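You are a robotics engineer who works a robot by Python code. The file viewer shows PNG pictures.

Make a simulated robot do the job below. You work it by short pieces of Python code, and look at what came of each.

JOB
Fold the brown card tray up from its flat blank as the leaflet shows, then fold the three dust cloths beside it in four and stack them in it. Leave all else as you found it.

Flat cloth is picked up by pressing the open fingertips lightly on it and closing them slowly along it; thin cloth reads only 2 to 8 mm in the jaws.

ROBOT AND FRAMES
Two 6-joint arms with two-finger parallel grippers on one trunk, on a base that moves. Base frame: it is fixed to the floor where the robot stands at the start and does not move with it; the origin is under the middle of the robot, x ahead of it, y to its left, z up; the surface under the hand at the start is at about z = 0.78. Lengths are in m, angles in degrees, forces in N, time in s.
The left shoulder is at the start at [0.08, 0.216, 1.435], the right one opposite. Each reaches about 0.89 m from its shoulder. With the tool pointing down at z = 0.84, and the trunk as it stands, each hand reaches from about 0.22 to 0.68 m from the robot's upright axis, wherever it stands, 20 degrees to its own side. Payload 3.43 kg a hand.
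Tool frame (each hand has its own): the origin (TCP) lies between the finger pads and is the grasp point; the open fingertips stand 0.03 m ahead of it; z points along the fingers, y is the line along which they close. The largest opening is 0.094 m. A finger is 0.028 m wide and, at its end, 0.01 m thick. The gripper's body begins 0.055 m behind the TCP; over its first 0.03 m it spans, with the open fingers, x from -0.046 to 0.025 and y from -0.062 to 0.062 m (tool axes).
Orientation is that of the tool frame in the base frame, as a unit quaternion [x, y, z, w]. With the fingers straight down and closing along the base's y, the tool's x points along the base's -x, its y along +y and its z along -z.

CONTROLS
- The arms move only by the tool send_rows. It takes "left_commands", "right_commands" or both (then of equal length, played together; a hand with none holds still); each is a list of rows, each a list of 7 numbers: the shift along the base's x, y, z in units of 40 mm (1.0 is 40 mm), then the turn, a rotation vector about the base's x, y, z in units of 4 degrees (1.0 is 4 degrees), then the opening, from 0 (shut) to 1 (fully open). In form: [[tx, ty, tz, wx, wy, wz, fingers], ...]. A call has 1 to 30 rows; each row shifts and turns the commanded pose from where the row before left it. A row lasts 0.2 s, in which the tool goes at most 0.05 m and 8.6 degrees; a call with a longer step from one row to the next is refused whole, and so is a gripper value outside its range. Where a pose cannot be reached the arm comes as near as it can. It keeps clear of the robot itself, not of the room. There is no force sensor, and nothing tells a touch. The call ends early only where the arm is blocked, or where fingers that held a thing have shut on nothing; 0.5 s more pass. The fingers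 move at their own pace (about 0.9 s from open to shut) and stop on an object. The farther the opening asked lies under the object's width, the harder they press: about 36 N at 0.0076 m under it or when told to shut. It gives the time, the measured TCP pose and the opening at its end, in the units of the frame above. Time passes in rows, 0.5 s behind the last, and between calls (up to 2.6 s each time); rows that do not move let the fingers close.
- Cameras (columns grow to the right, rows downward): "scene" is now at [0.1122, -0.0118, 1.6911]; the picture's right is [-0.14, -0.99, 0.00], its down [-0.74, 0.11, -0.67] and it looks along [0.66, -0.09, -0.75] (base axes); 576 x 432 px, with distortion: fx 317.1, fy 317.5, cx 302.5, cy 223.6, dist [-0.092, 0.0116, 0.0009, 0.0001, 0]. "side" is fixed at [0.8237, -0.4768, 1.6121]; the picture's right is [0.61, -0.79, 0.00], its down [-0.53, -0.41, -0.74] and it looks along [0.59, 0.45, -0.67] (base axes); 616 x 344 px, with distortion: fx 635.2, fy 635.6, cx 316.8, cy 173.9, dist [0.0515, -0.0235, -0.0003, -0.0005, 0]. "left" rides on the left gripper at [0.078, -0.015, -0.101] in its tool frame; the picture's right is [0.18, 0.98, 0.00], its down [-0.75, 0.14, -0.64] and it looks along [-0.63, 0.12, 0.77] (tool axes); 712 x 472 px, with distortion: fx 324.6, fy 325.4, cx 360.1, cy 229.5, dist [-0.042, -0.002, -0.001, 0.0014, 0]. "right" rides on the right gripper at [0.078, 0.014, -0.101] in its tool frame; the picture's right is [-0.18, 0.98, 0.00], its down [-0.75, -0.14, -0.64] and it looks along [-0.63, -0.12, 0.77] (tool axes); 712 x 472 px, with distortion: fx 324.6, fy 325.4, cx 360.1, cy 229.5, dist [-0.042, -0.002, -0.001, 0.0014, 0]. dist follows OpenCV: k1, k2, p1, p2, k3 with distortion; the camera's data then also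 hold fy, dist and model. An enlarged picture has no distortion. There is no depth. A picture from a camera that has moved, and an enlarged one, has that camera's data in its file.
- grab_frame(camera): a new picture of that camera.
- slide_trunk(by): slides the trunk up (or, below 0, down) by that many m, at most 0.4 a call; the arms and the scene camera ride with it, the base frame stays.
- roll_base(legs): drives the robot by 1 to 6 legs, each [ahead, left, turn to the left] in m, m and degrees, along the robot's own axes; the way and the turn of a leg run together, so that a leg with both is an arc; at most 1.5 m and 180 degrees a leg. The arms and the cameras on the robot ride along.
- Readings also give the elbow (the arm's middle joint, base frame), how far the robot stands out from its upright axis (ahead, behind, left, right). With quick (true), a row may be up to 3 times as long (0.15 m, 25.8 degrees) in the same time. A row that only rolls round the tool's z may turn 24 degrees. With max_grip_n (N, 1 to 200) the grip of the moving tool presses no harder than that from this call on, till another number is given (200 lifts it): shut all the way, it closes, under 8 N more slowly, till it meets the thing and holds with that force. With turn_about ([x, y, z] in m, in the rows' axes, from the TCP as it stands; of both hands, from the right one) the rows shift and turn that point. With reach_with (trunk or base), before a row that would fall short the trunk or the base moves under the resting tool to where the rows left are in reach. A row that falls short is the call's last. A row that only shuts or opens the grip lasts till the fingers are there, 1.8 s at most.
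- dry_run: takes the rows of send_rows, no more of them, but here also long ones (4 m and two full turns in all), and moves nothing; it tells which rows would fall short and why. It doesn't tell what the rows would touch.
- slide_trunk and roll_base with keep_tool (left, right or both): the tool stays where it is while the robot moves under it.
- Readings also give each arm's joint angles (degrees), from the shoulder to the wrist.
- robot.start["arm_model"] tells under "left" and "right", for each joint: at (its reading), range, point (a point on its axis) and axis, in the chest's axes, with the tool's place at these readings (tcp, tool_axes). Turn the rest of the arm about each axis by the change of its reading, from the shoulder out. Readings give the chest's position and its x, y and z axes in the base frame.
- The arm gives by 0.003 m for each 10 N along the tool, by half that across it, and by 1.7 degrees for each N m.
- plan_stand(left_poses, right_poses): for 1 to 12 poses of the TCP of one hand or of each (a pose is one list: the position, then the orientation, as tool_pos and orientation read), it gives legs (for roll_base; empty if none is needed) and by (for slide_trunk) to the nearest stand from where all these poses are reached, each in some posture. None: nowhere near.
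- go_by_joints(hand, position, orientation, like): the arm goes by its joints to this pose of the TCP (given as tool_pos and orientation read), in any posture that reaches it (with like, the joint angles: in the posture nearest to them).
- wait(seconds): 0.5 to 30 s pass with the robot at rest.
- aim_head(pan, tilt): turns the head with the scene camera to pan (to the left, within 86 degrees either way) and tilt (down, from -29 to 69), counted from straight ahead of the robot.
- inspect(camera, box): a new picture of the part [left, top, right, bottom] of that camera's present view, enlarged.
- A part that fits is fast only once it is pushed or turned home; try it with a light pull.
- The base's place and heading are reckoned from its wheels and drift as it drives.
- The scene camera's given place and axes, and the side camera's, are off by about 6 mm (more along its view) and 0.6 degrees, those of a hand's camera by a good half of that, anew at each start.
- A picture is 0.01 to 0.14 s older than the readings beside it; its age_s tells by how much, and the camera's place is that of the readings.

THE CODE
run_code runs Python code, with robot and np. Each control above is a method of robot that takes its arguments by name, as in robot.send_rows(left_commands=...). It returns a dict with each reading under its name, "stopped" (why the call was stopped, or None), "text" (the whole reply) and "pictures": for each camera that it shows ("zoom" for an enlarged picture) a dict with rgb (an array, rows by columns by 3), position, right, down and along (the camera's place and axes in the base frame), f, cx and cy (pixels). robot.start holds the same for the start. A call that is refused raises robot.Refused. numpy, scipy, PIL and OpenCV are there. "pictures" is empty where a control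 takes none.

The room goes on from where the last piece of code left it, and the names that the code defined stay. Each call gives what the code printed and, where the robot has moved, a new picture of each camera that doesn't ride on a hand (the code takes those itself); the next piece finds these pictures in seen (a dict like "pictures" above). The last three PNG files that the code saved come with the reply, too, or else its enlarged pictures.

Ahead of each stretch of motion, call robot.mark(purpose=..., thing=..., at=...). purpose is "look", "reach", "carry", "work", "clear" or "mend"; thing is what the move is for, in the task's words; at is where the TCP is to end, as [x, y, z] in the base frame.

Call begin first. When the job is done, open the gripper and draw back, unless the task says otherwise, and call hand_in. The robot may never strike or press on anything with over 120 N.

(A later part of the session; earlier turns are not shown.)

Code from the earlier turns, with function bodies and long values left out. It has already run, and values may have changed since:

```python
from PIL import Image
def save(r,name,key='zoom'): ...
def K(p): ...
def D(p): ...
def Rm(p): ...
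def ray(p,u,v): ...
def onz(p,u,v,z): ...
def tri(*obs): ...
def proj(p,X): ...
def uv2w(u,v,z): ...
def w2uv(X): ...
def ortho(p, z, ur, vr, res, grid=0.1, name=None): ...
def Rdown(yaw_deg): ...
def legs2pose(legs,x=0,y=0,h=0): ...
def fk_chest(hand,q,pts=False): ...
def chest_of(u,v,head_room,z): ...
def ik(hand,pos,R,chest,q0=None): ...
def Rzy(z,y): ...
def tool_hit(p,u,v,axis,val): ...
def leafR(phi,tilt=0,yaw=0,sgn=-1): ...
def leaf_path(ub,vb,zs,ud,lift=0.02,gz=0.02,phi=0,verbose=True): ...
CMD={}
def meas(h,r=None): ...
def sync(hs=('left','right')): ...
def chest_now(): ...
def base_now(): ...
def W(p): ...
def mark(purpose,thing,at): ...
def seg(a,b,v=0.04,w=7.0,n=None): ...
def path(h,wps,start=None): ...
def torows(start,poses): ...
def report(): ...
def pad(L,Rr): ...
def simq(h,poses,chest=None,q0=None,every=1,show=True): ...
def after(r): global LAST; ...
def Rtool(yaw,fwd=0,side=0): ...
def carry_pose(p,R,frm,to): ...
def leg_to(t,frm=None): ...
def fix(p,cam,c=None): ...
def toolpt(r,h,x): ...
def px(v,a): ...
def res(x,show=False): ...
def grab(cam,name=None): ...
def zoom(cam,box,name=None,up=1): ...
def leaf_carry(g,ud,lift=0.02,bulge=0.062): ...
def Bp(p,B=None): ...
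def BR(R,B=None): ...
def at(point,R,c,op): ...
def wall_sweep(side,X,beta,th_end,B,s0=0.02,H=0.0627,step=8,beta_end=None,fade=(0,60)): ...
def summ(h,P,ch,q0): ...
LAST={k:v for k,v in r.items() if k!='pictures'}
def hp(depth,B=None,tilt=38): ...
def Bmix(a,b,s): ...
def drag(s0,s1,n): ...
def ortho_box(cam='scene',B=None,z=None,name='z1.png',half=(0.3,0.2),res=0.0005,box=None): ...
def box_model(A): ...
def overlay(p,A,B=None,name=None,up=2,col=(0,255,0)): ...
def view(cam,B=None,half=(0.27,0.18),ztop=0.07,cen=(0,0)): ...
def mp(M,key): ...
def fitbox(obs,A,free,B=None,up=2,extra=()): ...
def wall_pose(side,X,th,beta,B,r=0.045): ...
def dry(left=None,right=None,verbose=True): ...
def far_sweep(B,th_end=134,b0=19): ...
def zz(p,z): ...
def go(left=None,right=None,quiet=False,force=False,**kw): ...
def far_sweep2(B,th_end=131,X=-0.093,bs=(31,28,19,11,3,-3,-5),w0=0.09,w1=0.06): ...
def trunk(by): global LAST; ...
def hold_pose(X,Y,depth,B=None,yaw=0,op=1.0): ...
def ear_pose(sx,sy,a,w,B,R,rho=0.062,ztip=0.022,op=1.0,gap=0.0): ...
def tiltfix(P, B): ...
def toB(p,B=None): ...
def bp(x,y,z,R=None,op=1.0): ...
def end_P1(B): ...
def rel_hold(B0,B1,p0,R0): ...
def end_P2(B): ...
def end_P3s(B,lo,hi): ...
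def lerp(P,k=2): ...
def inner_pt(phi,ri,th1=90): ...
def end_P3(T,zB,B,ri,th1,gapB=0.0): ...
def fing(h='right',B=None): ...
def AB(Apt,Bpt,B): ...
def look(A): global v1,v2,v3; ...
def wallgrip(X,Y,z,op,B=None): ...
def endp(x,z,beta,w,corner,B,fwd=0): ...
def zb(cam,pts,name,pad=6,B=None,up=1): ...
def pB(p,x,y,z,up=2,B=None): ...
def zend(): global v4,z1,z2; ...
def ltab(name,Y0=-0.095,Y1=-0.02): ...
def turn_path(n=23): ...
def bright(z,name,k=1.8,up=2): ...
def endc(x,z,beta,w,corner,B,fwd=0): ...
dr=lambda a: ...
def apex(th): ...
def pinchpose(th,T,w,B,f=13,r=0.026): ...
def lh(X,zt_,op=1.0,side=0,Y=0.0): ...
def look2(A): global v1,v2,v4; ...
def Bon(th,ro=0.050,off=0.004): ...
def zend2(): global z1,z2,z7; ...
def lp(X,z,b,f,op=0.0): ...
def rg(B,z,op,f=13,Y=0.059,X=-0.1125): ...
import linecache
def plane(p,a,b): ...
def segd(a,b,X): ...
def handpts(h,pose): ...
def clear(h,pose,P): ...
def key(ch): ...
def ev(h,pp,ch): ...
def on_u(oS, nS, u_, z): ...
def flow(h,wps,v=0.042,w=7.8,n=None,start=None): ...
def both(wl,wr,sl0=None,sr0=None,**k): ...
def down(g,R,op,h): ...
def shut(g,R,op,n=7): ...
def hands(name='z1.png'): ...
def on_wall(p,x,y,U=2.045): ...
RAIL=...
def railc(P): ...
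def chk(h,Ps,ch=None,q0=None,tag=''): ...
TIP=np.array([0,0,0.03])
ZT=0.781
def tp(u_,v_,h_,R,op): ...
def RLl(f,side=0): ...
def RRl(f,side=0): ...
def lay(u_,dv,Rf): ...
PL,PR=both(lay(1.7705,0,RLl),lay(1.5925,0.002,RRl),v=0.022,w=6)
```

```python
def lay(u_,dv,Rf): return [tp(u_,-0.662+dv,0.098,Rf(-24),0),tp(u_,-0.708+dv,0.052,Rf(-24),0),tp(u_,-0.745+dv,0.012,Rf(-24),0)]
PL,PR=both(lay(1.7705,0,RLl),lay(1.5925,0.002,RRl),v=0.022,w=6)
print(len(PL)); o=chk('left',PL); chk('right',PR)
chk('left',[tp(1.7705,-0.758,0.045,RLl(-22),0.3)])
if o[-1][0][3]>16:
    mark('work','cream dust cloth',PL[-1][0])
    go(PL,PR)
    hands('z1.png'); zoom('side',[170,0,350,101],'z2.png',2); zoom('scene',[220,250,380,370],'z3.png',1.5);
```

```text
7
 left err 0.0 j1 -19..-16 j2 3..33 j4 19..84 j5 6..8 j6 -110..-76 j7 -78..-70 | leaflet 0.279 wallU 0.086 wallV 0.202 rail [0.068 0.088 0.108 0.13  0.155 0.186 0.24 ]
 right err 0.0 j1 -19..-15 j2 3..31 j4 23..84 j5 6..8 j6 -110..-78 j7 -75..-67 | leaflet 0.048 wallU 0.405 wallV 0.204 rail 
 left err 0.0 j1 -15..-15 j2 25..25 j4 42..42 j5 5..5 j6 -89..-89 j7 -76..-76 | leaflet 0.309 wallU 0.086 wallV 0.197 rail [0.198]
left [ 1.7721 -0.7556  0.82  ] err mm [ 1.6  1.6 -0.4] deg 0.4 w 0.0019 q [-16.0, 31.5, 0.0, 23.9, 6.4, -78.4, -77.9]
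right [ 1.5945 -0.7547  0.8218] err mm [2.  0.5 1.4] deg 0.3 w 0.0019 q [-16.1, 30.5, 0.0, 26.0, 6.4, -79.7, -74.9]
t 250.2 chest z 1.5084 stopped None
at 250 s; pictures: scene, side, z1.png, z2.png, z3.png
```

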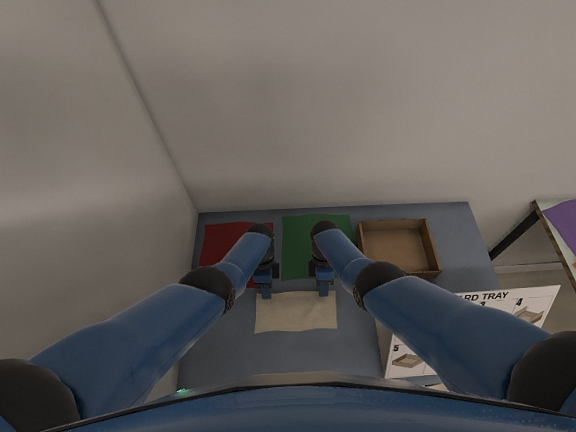

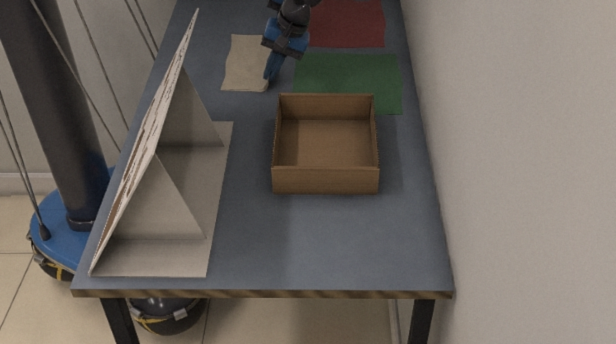

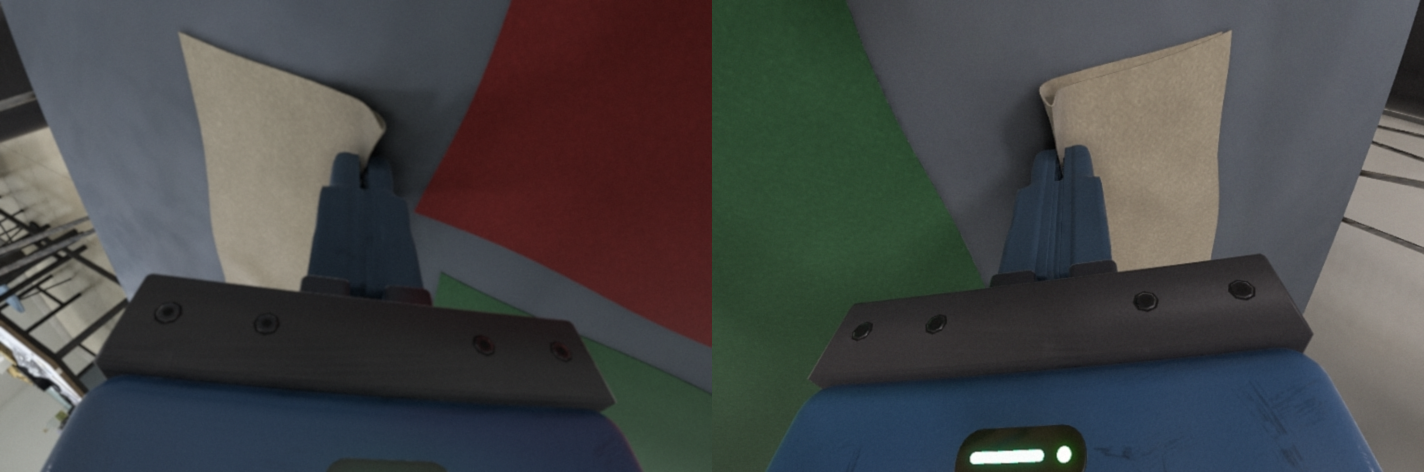

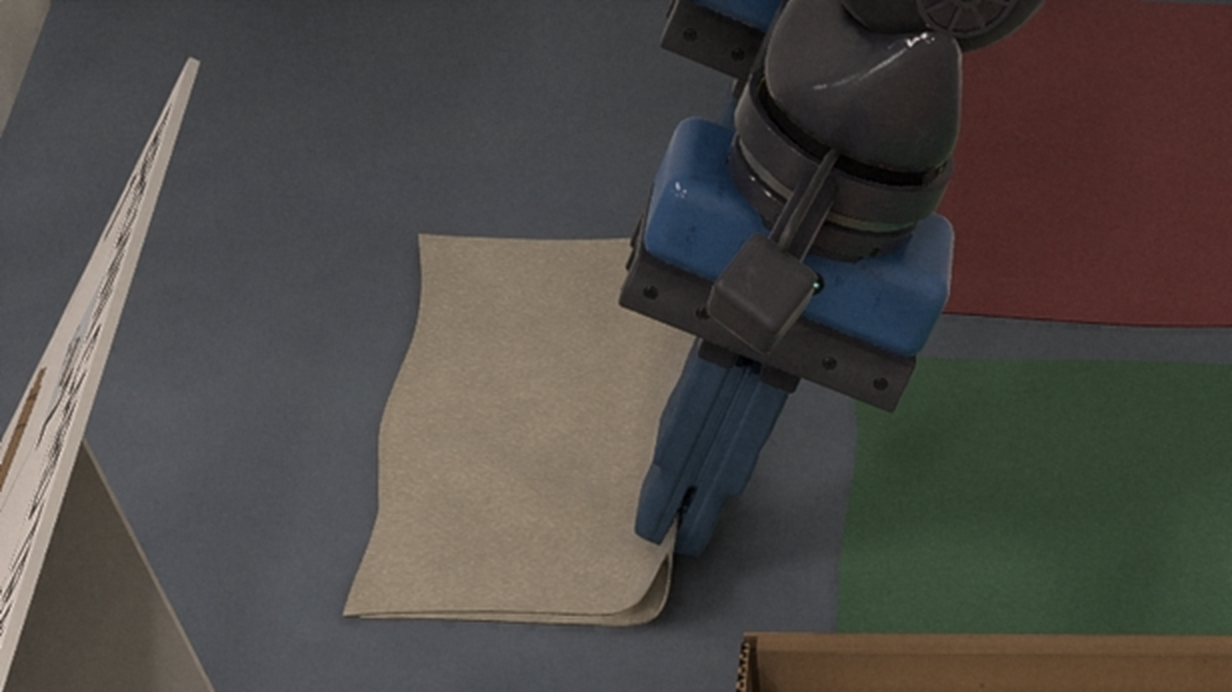

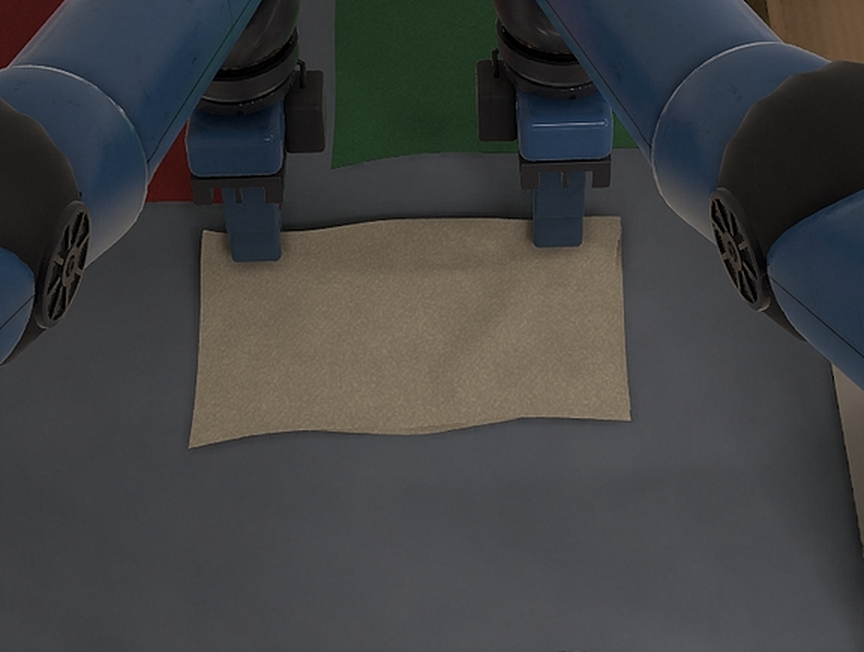

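```python
def rel(u_,v_,Rf,f): return [tp(u_,v_,0.0125,Rf(f),0.12),tp(u_,v_,0.014,Rf(f),0.24),tp(u_,v_-0.001,0.016,Rf(f),0.28),tp(u_,v_-0.006,0.026,Rf(f),0.3)]
AL=rel(1.7705,-0.745,RLl,-24); AR=rel(1.5925,-0.743,RRl,-24)
PL,PR=both([tp(1.776,-0.762,0.055,RLl(-20),0.35),tp(1.82,-0.79,0.12,RLl(-8),0.45),tp(1.85,-0.81,0.16,RLl(0),0.45)],
           [tp(1.596,-0.758,0.055,RRl(-20),0.35),tp(1.63,-0.73,0.075,Rtool(52,-10),0.5),tp(1.684,-0.70,0.055,Rtool(0),0.55)],AL[-1],AR[-1])
PL=AL+PL; PR=AR+PR
print(len(PL)); chk('left',PL); chk('right',PR)
def gap(PL,PR): return min(np.min(np.linalg.norm(handpts('left',a)[:,None]-handpts('right',b)[None],axis=2)) for a,b in zip(*pad(PL,PR)))
print('gap',gap(PL,PR))
mark('clear','cream dust cloth',PR[len(AR)+2][0])
go(PL[:7],PR[:7],quiet=True)
mark('reach','cream dust cloth',[1.684,-0.70,0.81])
go(PL[7:],PR[7:])
rt=grab('right','z1.png'); zoom('side',[170,0,350,101],'z2.png',2); zs=zoom('scene',[220,250,380,370])
a=ortho(rt,0.783,(1.50,1.88),(-0.86,-0.55),0.0006,0.05); b=ortho(zs,0.783,(1.50,1.88),(-0.86,-0.55),0.0006,0.05); Image.fromarray(np.hstack([a,b])).save('z3.png')
```

```text
17
 left err 0.0 j1 -16..-6 j2 9..33 j4 20..89 j5 0..6 j6 -99..-76 j7 -84..-76 | leaflet 0.303 wallU 0.082 wallV 0.196 rail [0.239 0.232 0.202 0.174 0.153 0.136 0.122 0.111 0.103]
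 right err 0.0 j1 -35..-15 j2 4..31 j4 23..79 j5 0..6 j6 -94..-78 j7 -75..35 | leaflet 0.061 wallU 0.299 wallV 0.198 rail 
gap 0.04807268227077058
left [ 1.8517 -0.809   0.97  ] err mm [ 1.7  1.  -1. ] deg 0.3 w 0.0425 q [-6.4, 9.7, 0.0, 90.1, 0.3, -99.9, -84.9]
right [ 1.6858 -0.6987  0.8678] err mm [1.8 1.3 1.8] deg 0.2 w 0.0511 q [-35.8, 4.3, 0.0, 78.5, -0.2, -82.8, 35.9]
t 255.9 chest z 1.5084 stopped None
at 256 s; pictures: scene, side, z1.png, z2.png, z3.png
```

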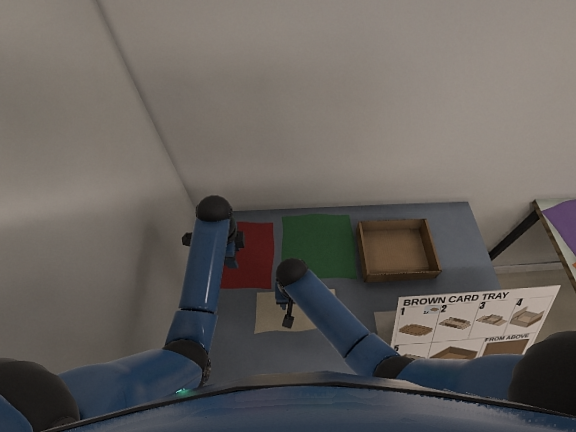

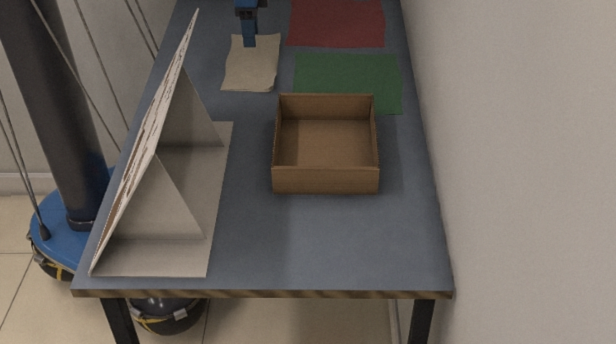

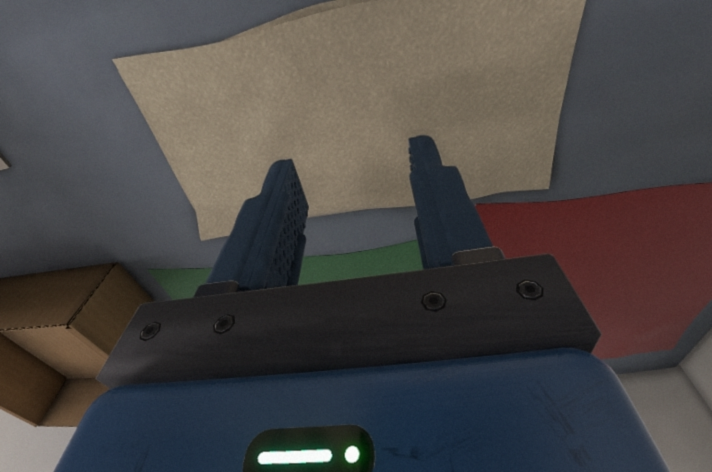

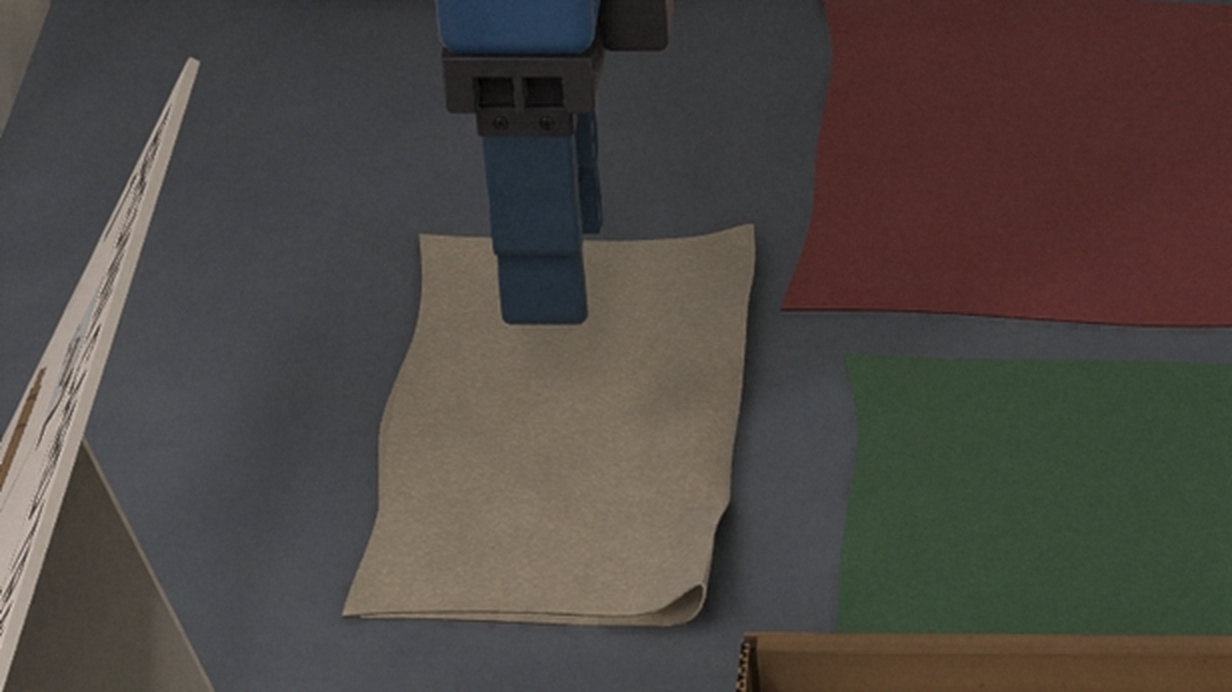

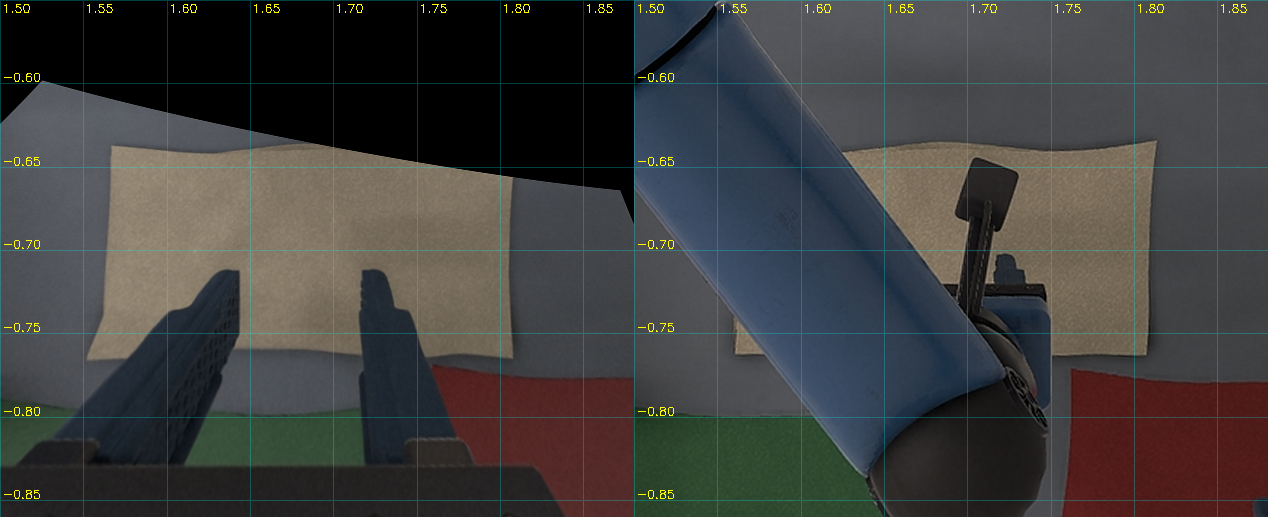

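```python
sync()
G2=np.array([1.685,-0.699,0.8085]); R0=Rtool(0)
D=down(G2,R0,0.55,'right')
go(right=D+[D[-1]]+shut(G2,R0,0.55,8))
rt=grab('right','z1.png'); zoom('side',[190,10,330,89],'z2.png',2); zoom('right',[230,0,500,200],'z3.png',1.5);
```

```text
left [ 1.8515 -0.8081  0.9704] err mm [-0.2  0.9  0.4] deg 0.1 w 0.0425 q [-6.4, 9.7, 0.0, 90.2, 0.3, -100.0, -84.9]
right [ 1.686  -0.6994  0.8113] err mm [ 1.  -0.4  2.8] deg 0.1 w 0.0019 q [-35.5, 8.0, 0.0, 62.9, 0.2, -71.0, 35.5]
t 260.9 chest z 1.5084 stopped None
at 261 s; pictures: scene, side, z1.png, z2.png, z3.png
```

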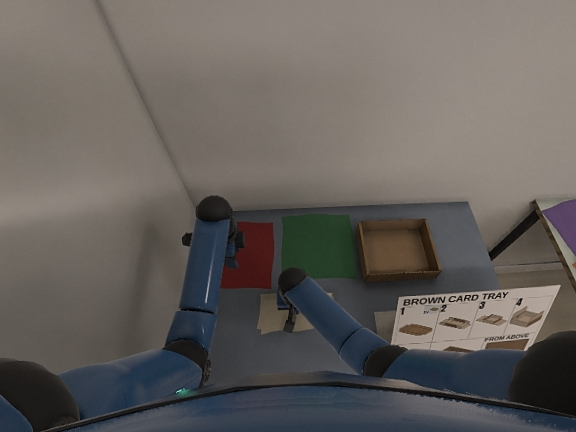

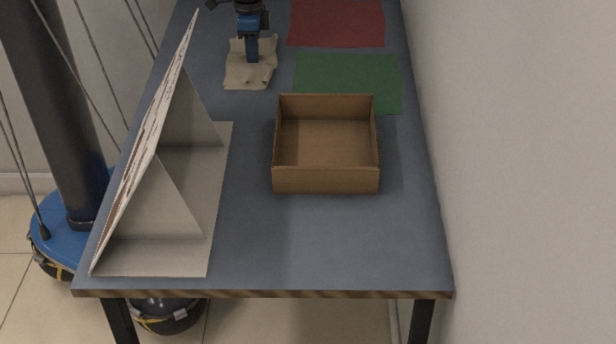

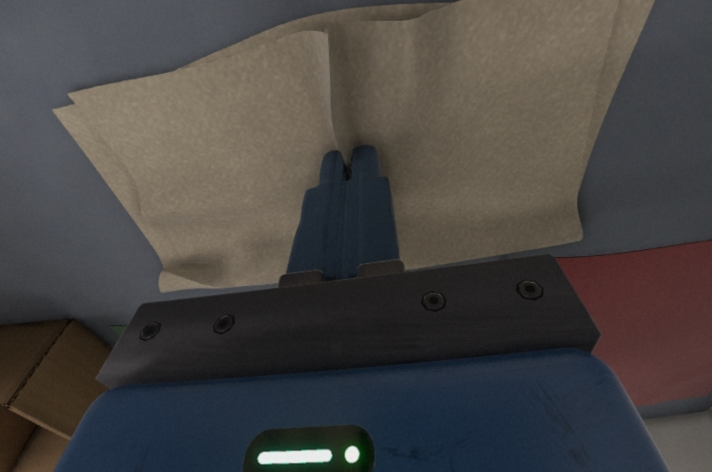

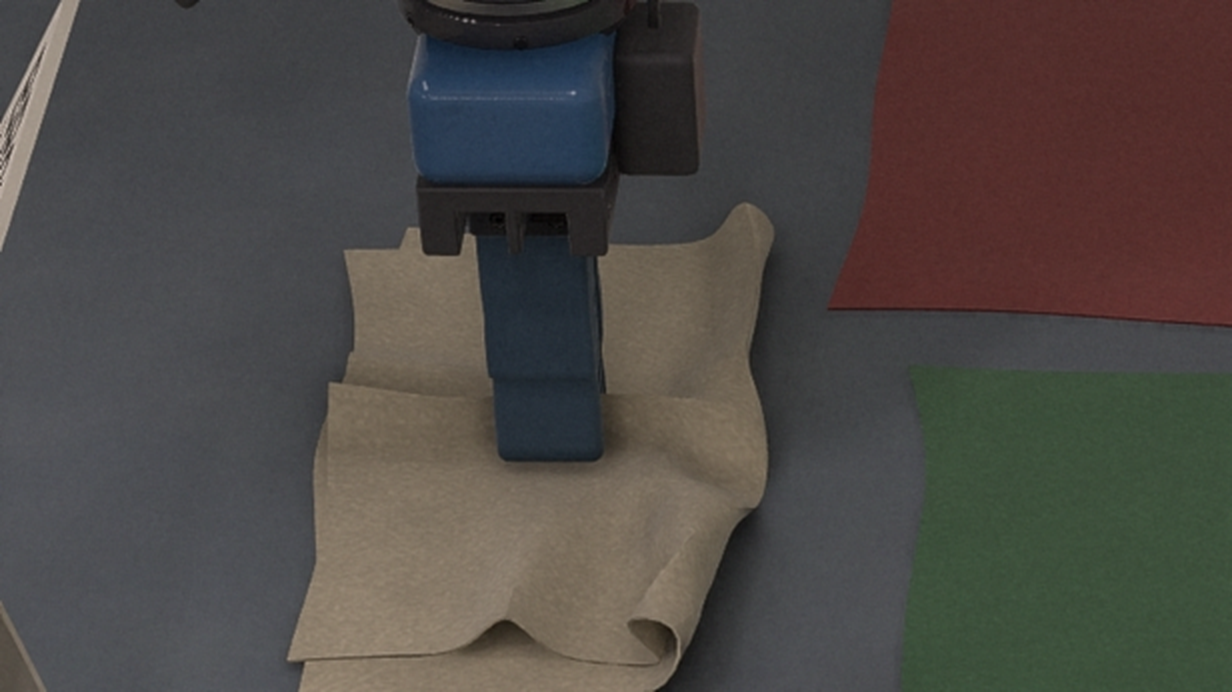

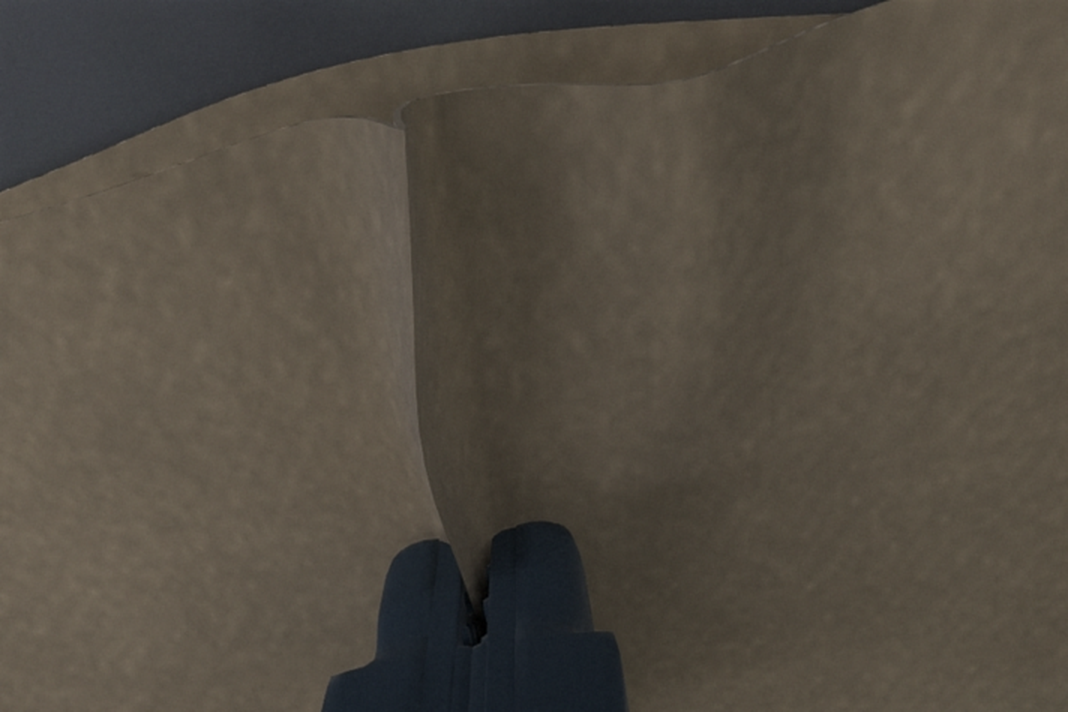

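```python
rt=grab('right'); zs=zoom('scene',[230,275,360,372]); zd=zoom('side',[195,20,315,100])
a=ortho(zd,0.782,(1.53,1.85),(-0.80,-0.60),0.00035,0.05); b=ortho(zs,0.782,(1.53,1.85),(-0.80,-0.60),0.00035,0.05); Image.fromarray(np.vstack([a,b])).save('z1.png')
zoom('right',[290,110,410,190],'z2.png',1.5)
zl=grab('left'); zoom('left',[0,0,356,236],'z3.png',1.5);
```

```text
Traceback (most recent call last):
  File "code174", line 2, in <module>
    a=ortho(zd,0.782,(1.53,1.85),(-0.80,-0.60),0.00035,0.05); b=ortho(zs,0.782,(1.53,1.85),(-0.80,-0.60),0.00035,0.05); Image.fromarray(np.vstack([a,b])).save('z1.png')
  File "code4", line 12, in ortho
    q=proj(p,X).reshape(len(vs),len(us),2).astype(np.float32)
      ~~~~^^^^^
  File "code3", line 19, in proj
    x=c[:,0]/c[:,2];y=c[:,1]/c[:,2];k=D(p);r2=x*x+y*y
                                      ~^^^
TypeError: 'list' object is not callable
at 261 s; pictures: 861_zoom.png, 862_zoom.png
```

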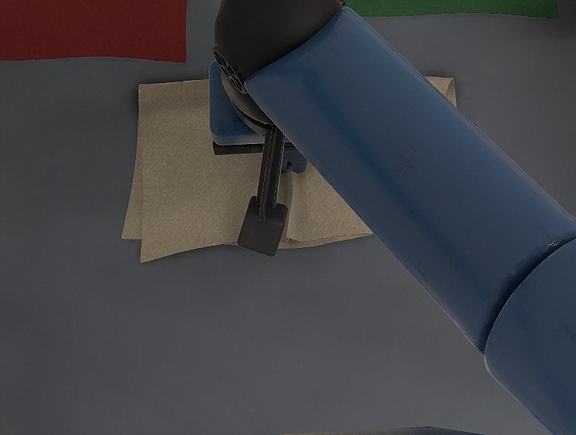

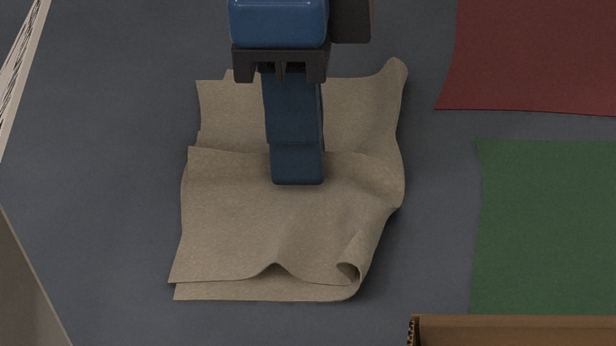

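```python
src=''.join(linecache.cache['code3'][2]); ln=[l for l in src.split('\n') if l.startswith('def D(') or l.startswith('D=')]; print(ln); exec(ln[0])
a=ortho(zd,0.782,(1.53,1.85),(-0.80,-0.60),0.00035,0.05); b=ortho(zs,0.782,(1.53,1.85),(-0.80,-0.60),0.00035,0.05); Image.fromarray(np.vstack([a,b])).save('z1.png')
zoom('right',[290,110,410,190],'z2.png',1.5)
zoom('left',[0,0,356,236],'z3.png',1.5);
```

```text
["def D(p): return np.array(p.get('dist',np.zeros(5)),float)"]
at 261 s; pictures: z1.png, z2.png, z3.png
```

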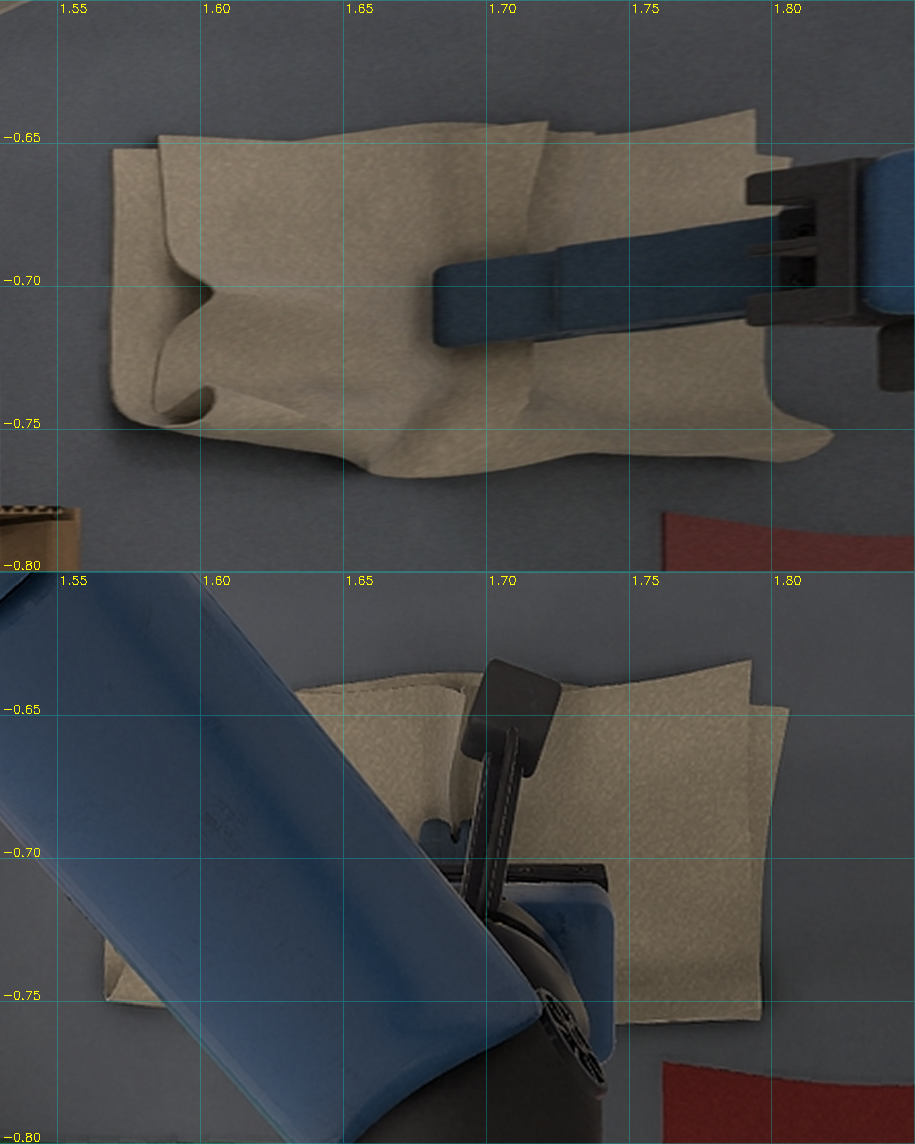

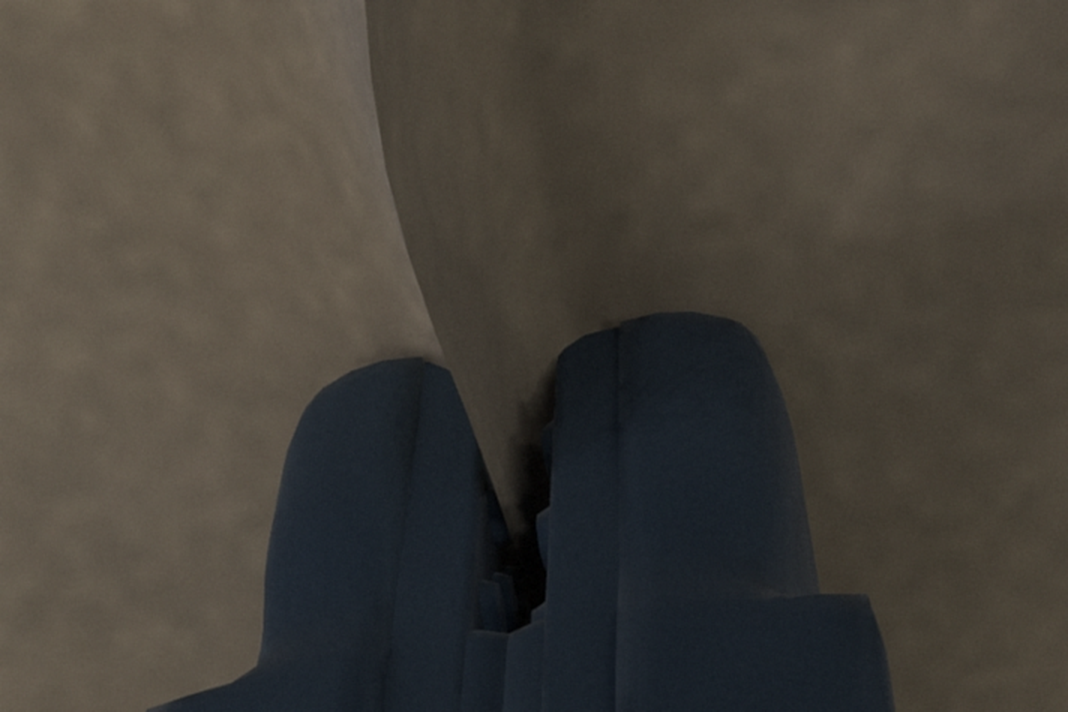

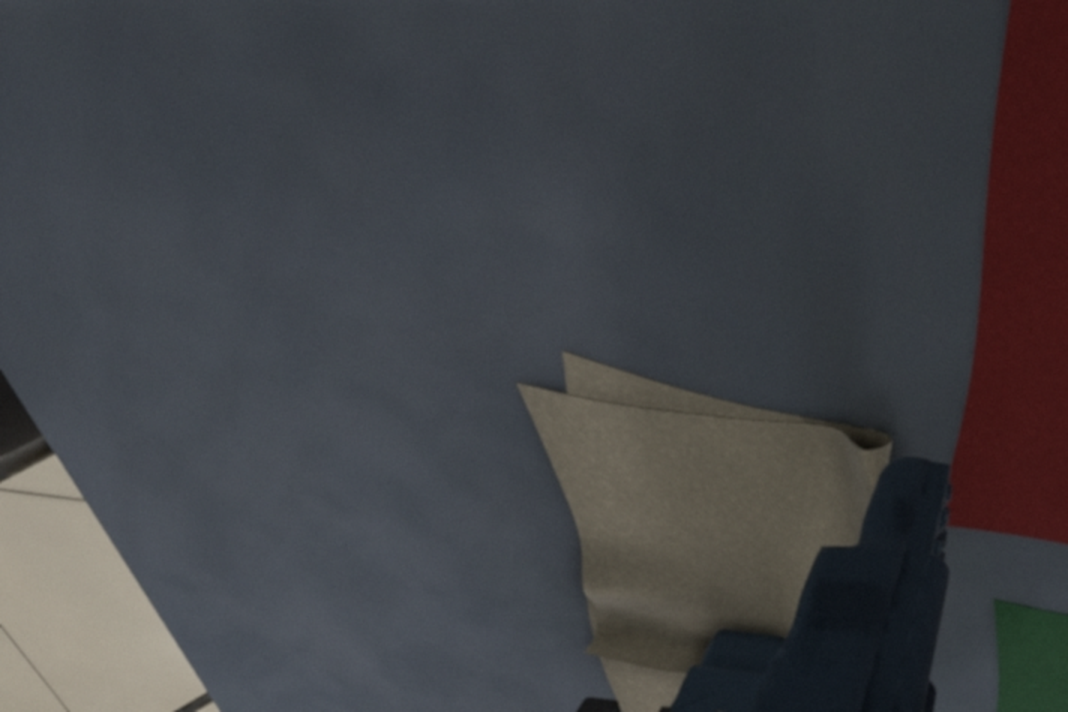

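```python
mark('mend','cream dust cloth',G2)
P=[(G2,R0,0.57*k/6) for k in range(1,7)]+[(G2,R0,0.57)]*2+[(G2+[0,0,0.012],R0,0.57)]
P+=flow('right',[(G2+[-0.02,0,0.045],R0,0.55),([1.60,-0.699,0.865],R0,0.5)],start=P[-1],v=0.035)
chk('right',P); go(right=P)
rt=grab('right','z1.png'); zd=zoom('side',[195,20,315,100],'z2.png',2); zs=zoom('scene',[230,275,360,372])
a=ortho(rt,0.782,(1.52,1.85),(-0.80,-0.60),0.00035,0.05); b=ortho(zs,0.782,(1.52,1.85),(-0.80,-0.60),0.00035,0.05); Image.fromarray(np.vstack([a,b])).save('z3.png')
```

```text
right err 0.0 j1 -35..-23 j2 -2..8 j4 62..85 j5 0..0 j6 -83..-70 j7 23..35 | leaflet 0.079 wallU 0.298 wallV 0.344 rail 
left [ 1.8516 -0.8085  0.9703] err mm [-0.1  0.5  0.3] deg 0.0 w 0.0425 q [-6.4, 9.7, 0.0, 90.2, 0.3, -100.0, -84.9]
right [ 1.5996 -0.6986  0.8652] err mm [-0.4  0.4  0.2] deg 0.4 w 0.0488 q [-23.3, -2.6, 0.0, 85.8, 0.3, -83.2, 23.3]
t 265.7 chest z 1.5084 stopped None
at 266 s; pictures: scene, side, z1.png, z2.png, z3.png
```

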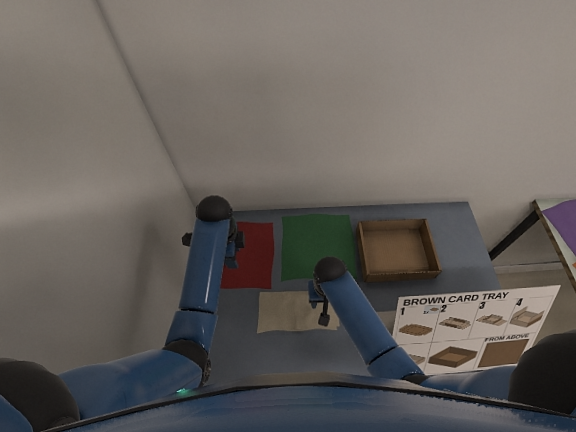

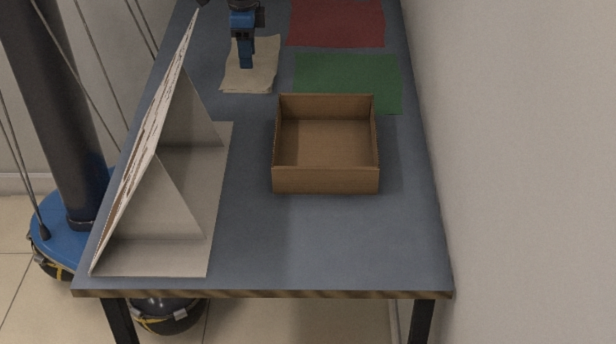

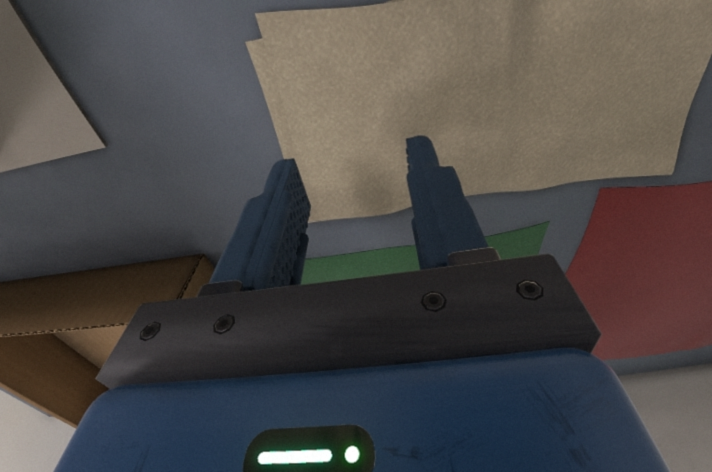

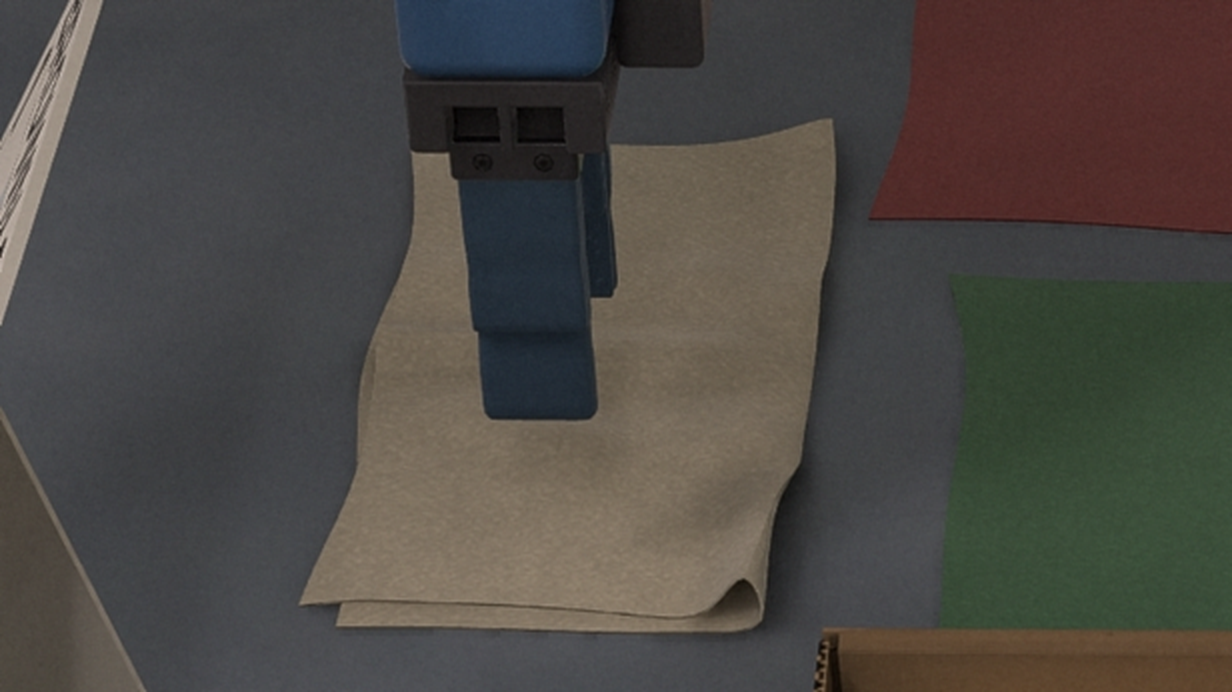

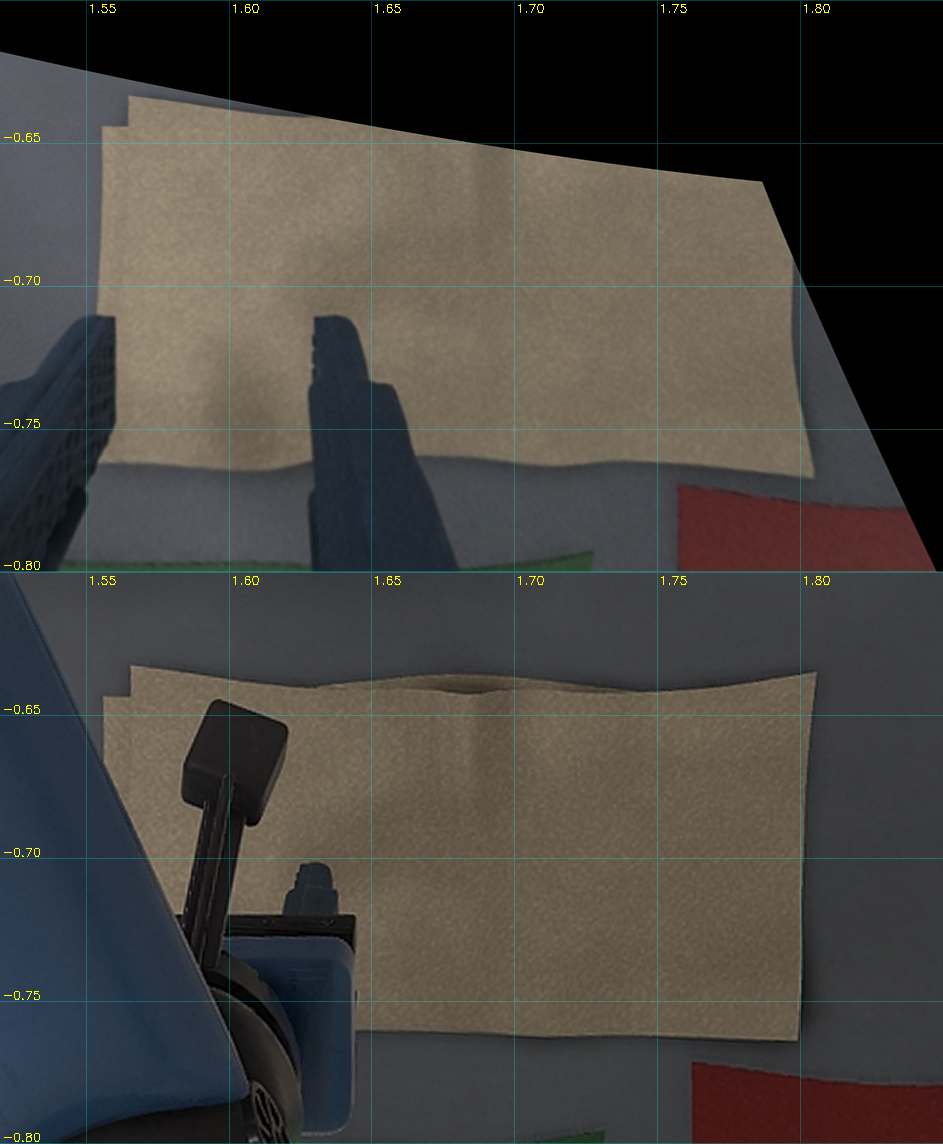

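```python
def edgepinch(h,uin,v_,g0,yaw=0,zc=0.809,n=8,gend=0.005,t0=1.3,t1=3.5):
    """inner finger's face stays at uin; the outer one comes in from -u"""
    def pose(g,t,dz,op): return at([uin-g/2,v_,zc-0.03+dz],Rtool(yaw,0,t),TIP,op)
    op0=g0/0.094
    P=path(h,[pose(g0,t0,0.02,op0)+(0.035,),pose(g0,t0,0.006,op0)+(0.015,),pose(g0,t0,0,op0)+(0.01,)])
    gs=[g0*(1-k/n) for k in range(n+1)]
    for k in range(n+2):
        g=max(gs[min(k,n)],gend); op=gs[min(k+1,n)]/0.094
        P.append(pose(g,t0+(t1-t0)*((g0-g)/(g0-gend))**1.5,0,op))
    return P
P=edgepinch('right',1.597,-0.699,0.048)
for p in P: print(p[0].round(4),round(p[2],2))
chk('right',P)
mark('reach','cream dust cloth',P[-1][0])
go(right=P)
rt=grab('right','z1.png'); zd=zoom('side',[195,20,315,100],'z2.png',2); zoom('right',[230,0,500,200],'z3.png',1.5);
```

```text
[ 1.5862 -0.699   0.847 ] 0.51
[ 1.5723 -0.699   0.829 ] 0.51
[ 1.5723 -0.699   0.815 ] 0.51
[ 1.5723 -0.699   0.809 ] 0.51
[ 1.5723 -0.699   0.809 ] 0.45
[ 1.5753 -0.699   0.809 ] 0.38
[ 1.5781 -0.699   0.809 ] 0.32
[ 1.581 -0.699  0.809] 0.26
[ 1.5838 -0.699   0.809 ] 0.19
[ 1.5866 -0.699   0.809 ] 0.13
[ 1.5894 -0.699   0.809 ] 0.06
[ 1.5922 -0.699   0.8089] 0.0
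[ 1.5927 -0.699   0.8089] 0.0
[ 1.5927 -0.699   0.8089] 0.0
 right err 0.0 j1 -20..-18 j2 -2..0 j4 72..82 j5 0..3 j6 -79..-71 j7 17..20 | leaflet 0.050 wallU 0.394 wallV 0.344 rail 
left [ 1.8513 -0.8082  0.9704] err mm [-0.4  0.8  0.4] deg 0.1 w 0.0425 q [-6.4, 9.7, 0.0, 90.2, 0.3, -100.0, -84.9]
right [ 1.5923 -0.6991  0.811 ] err mm [-0.4 -0.1  2.1] deg 0.2 w 0.0081 q [-20.1, -0.7, 0.0, 73.4, 3.6, -71.4, 18.9]
t 269.6 chest z 1.5084 stopped None
at 270 s; pictures: scene, side, z1.png, z2.png, z3.png
```

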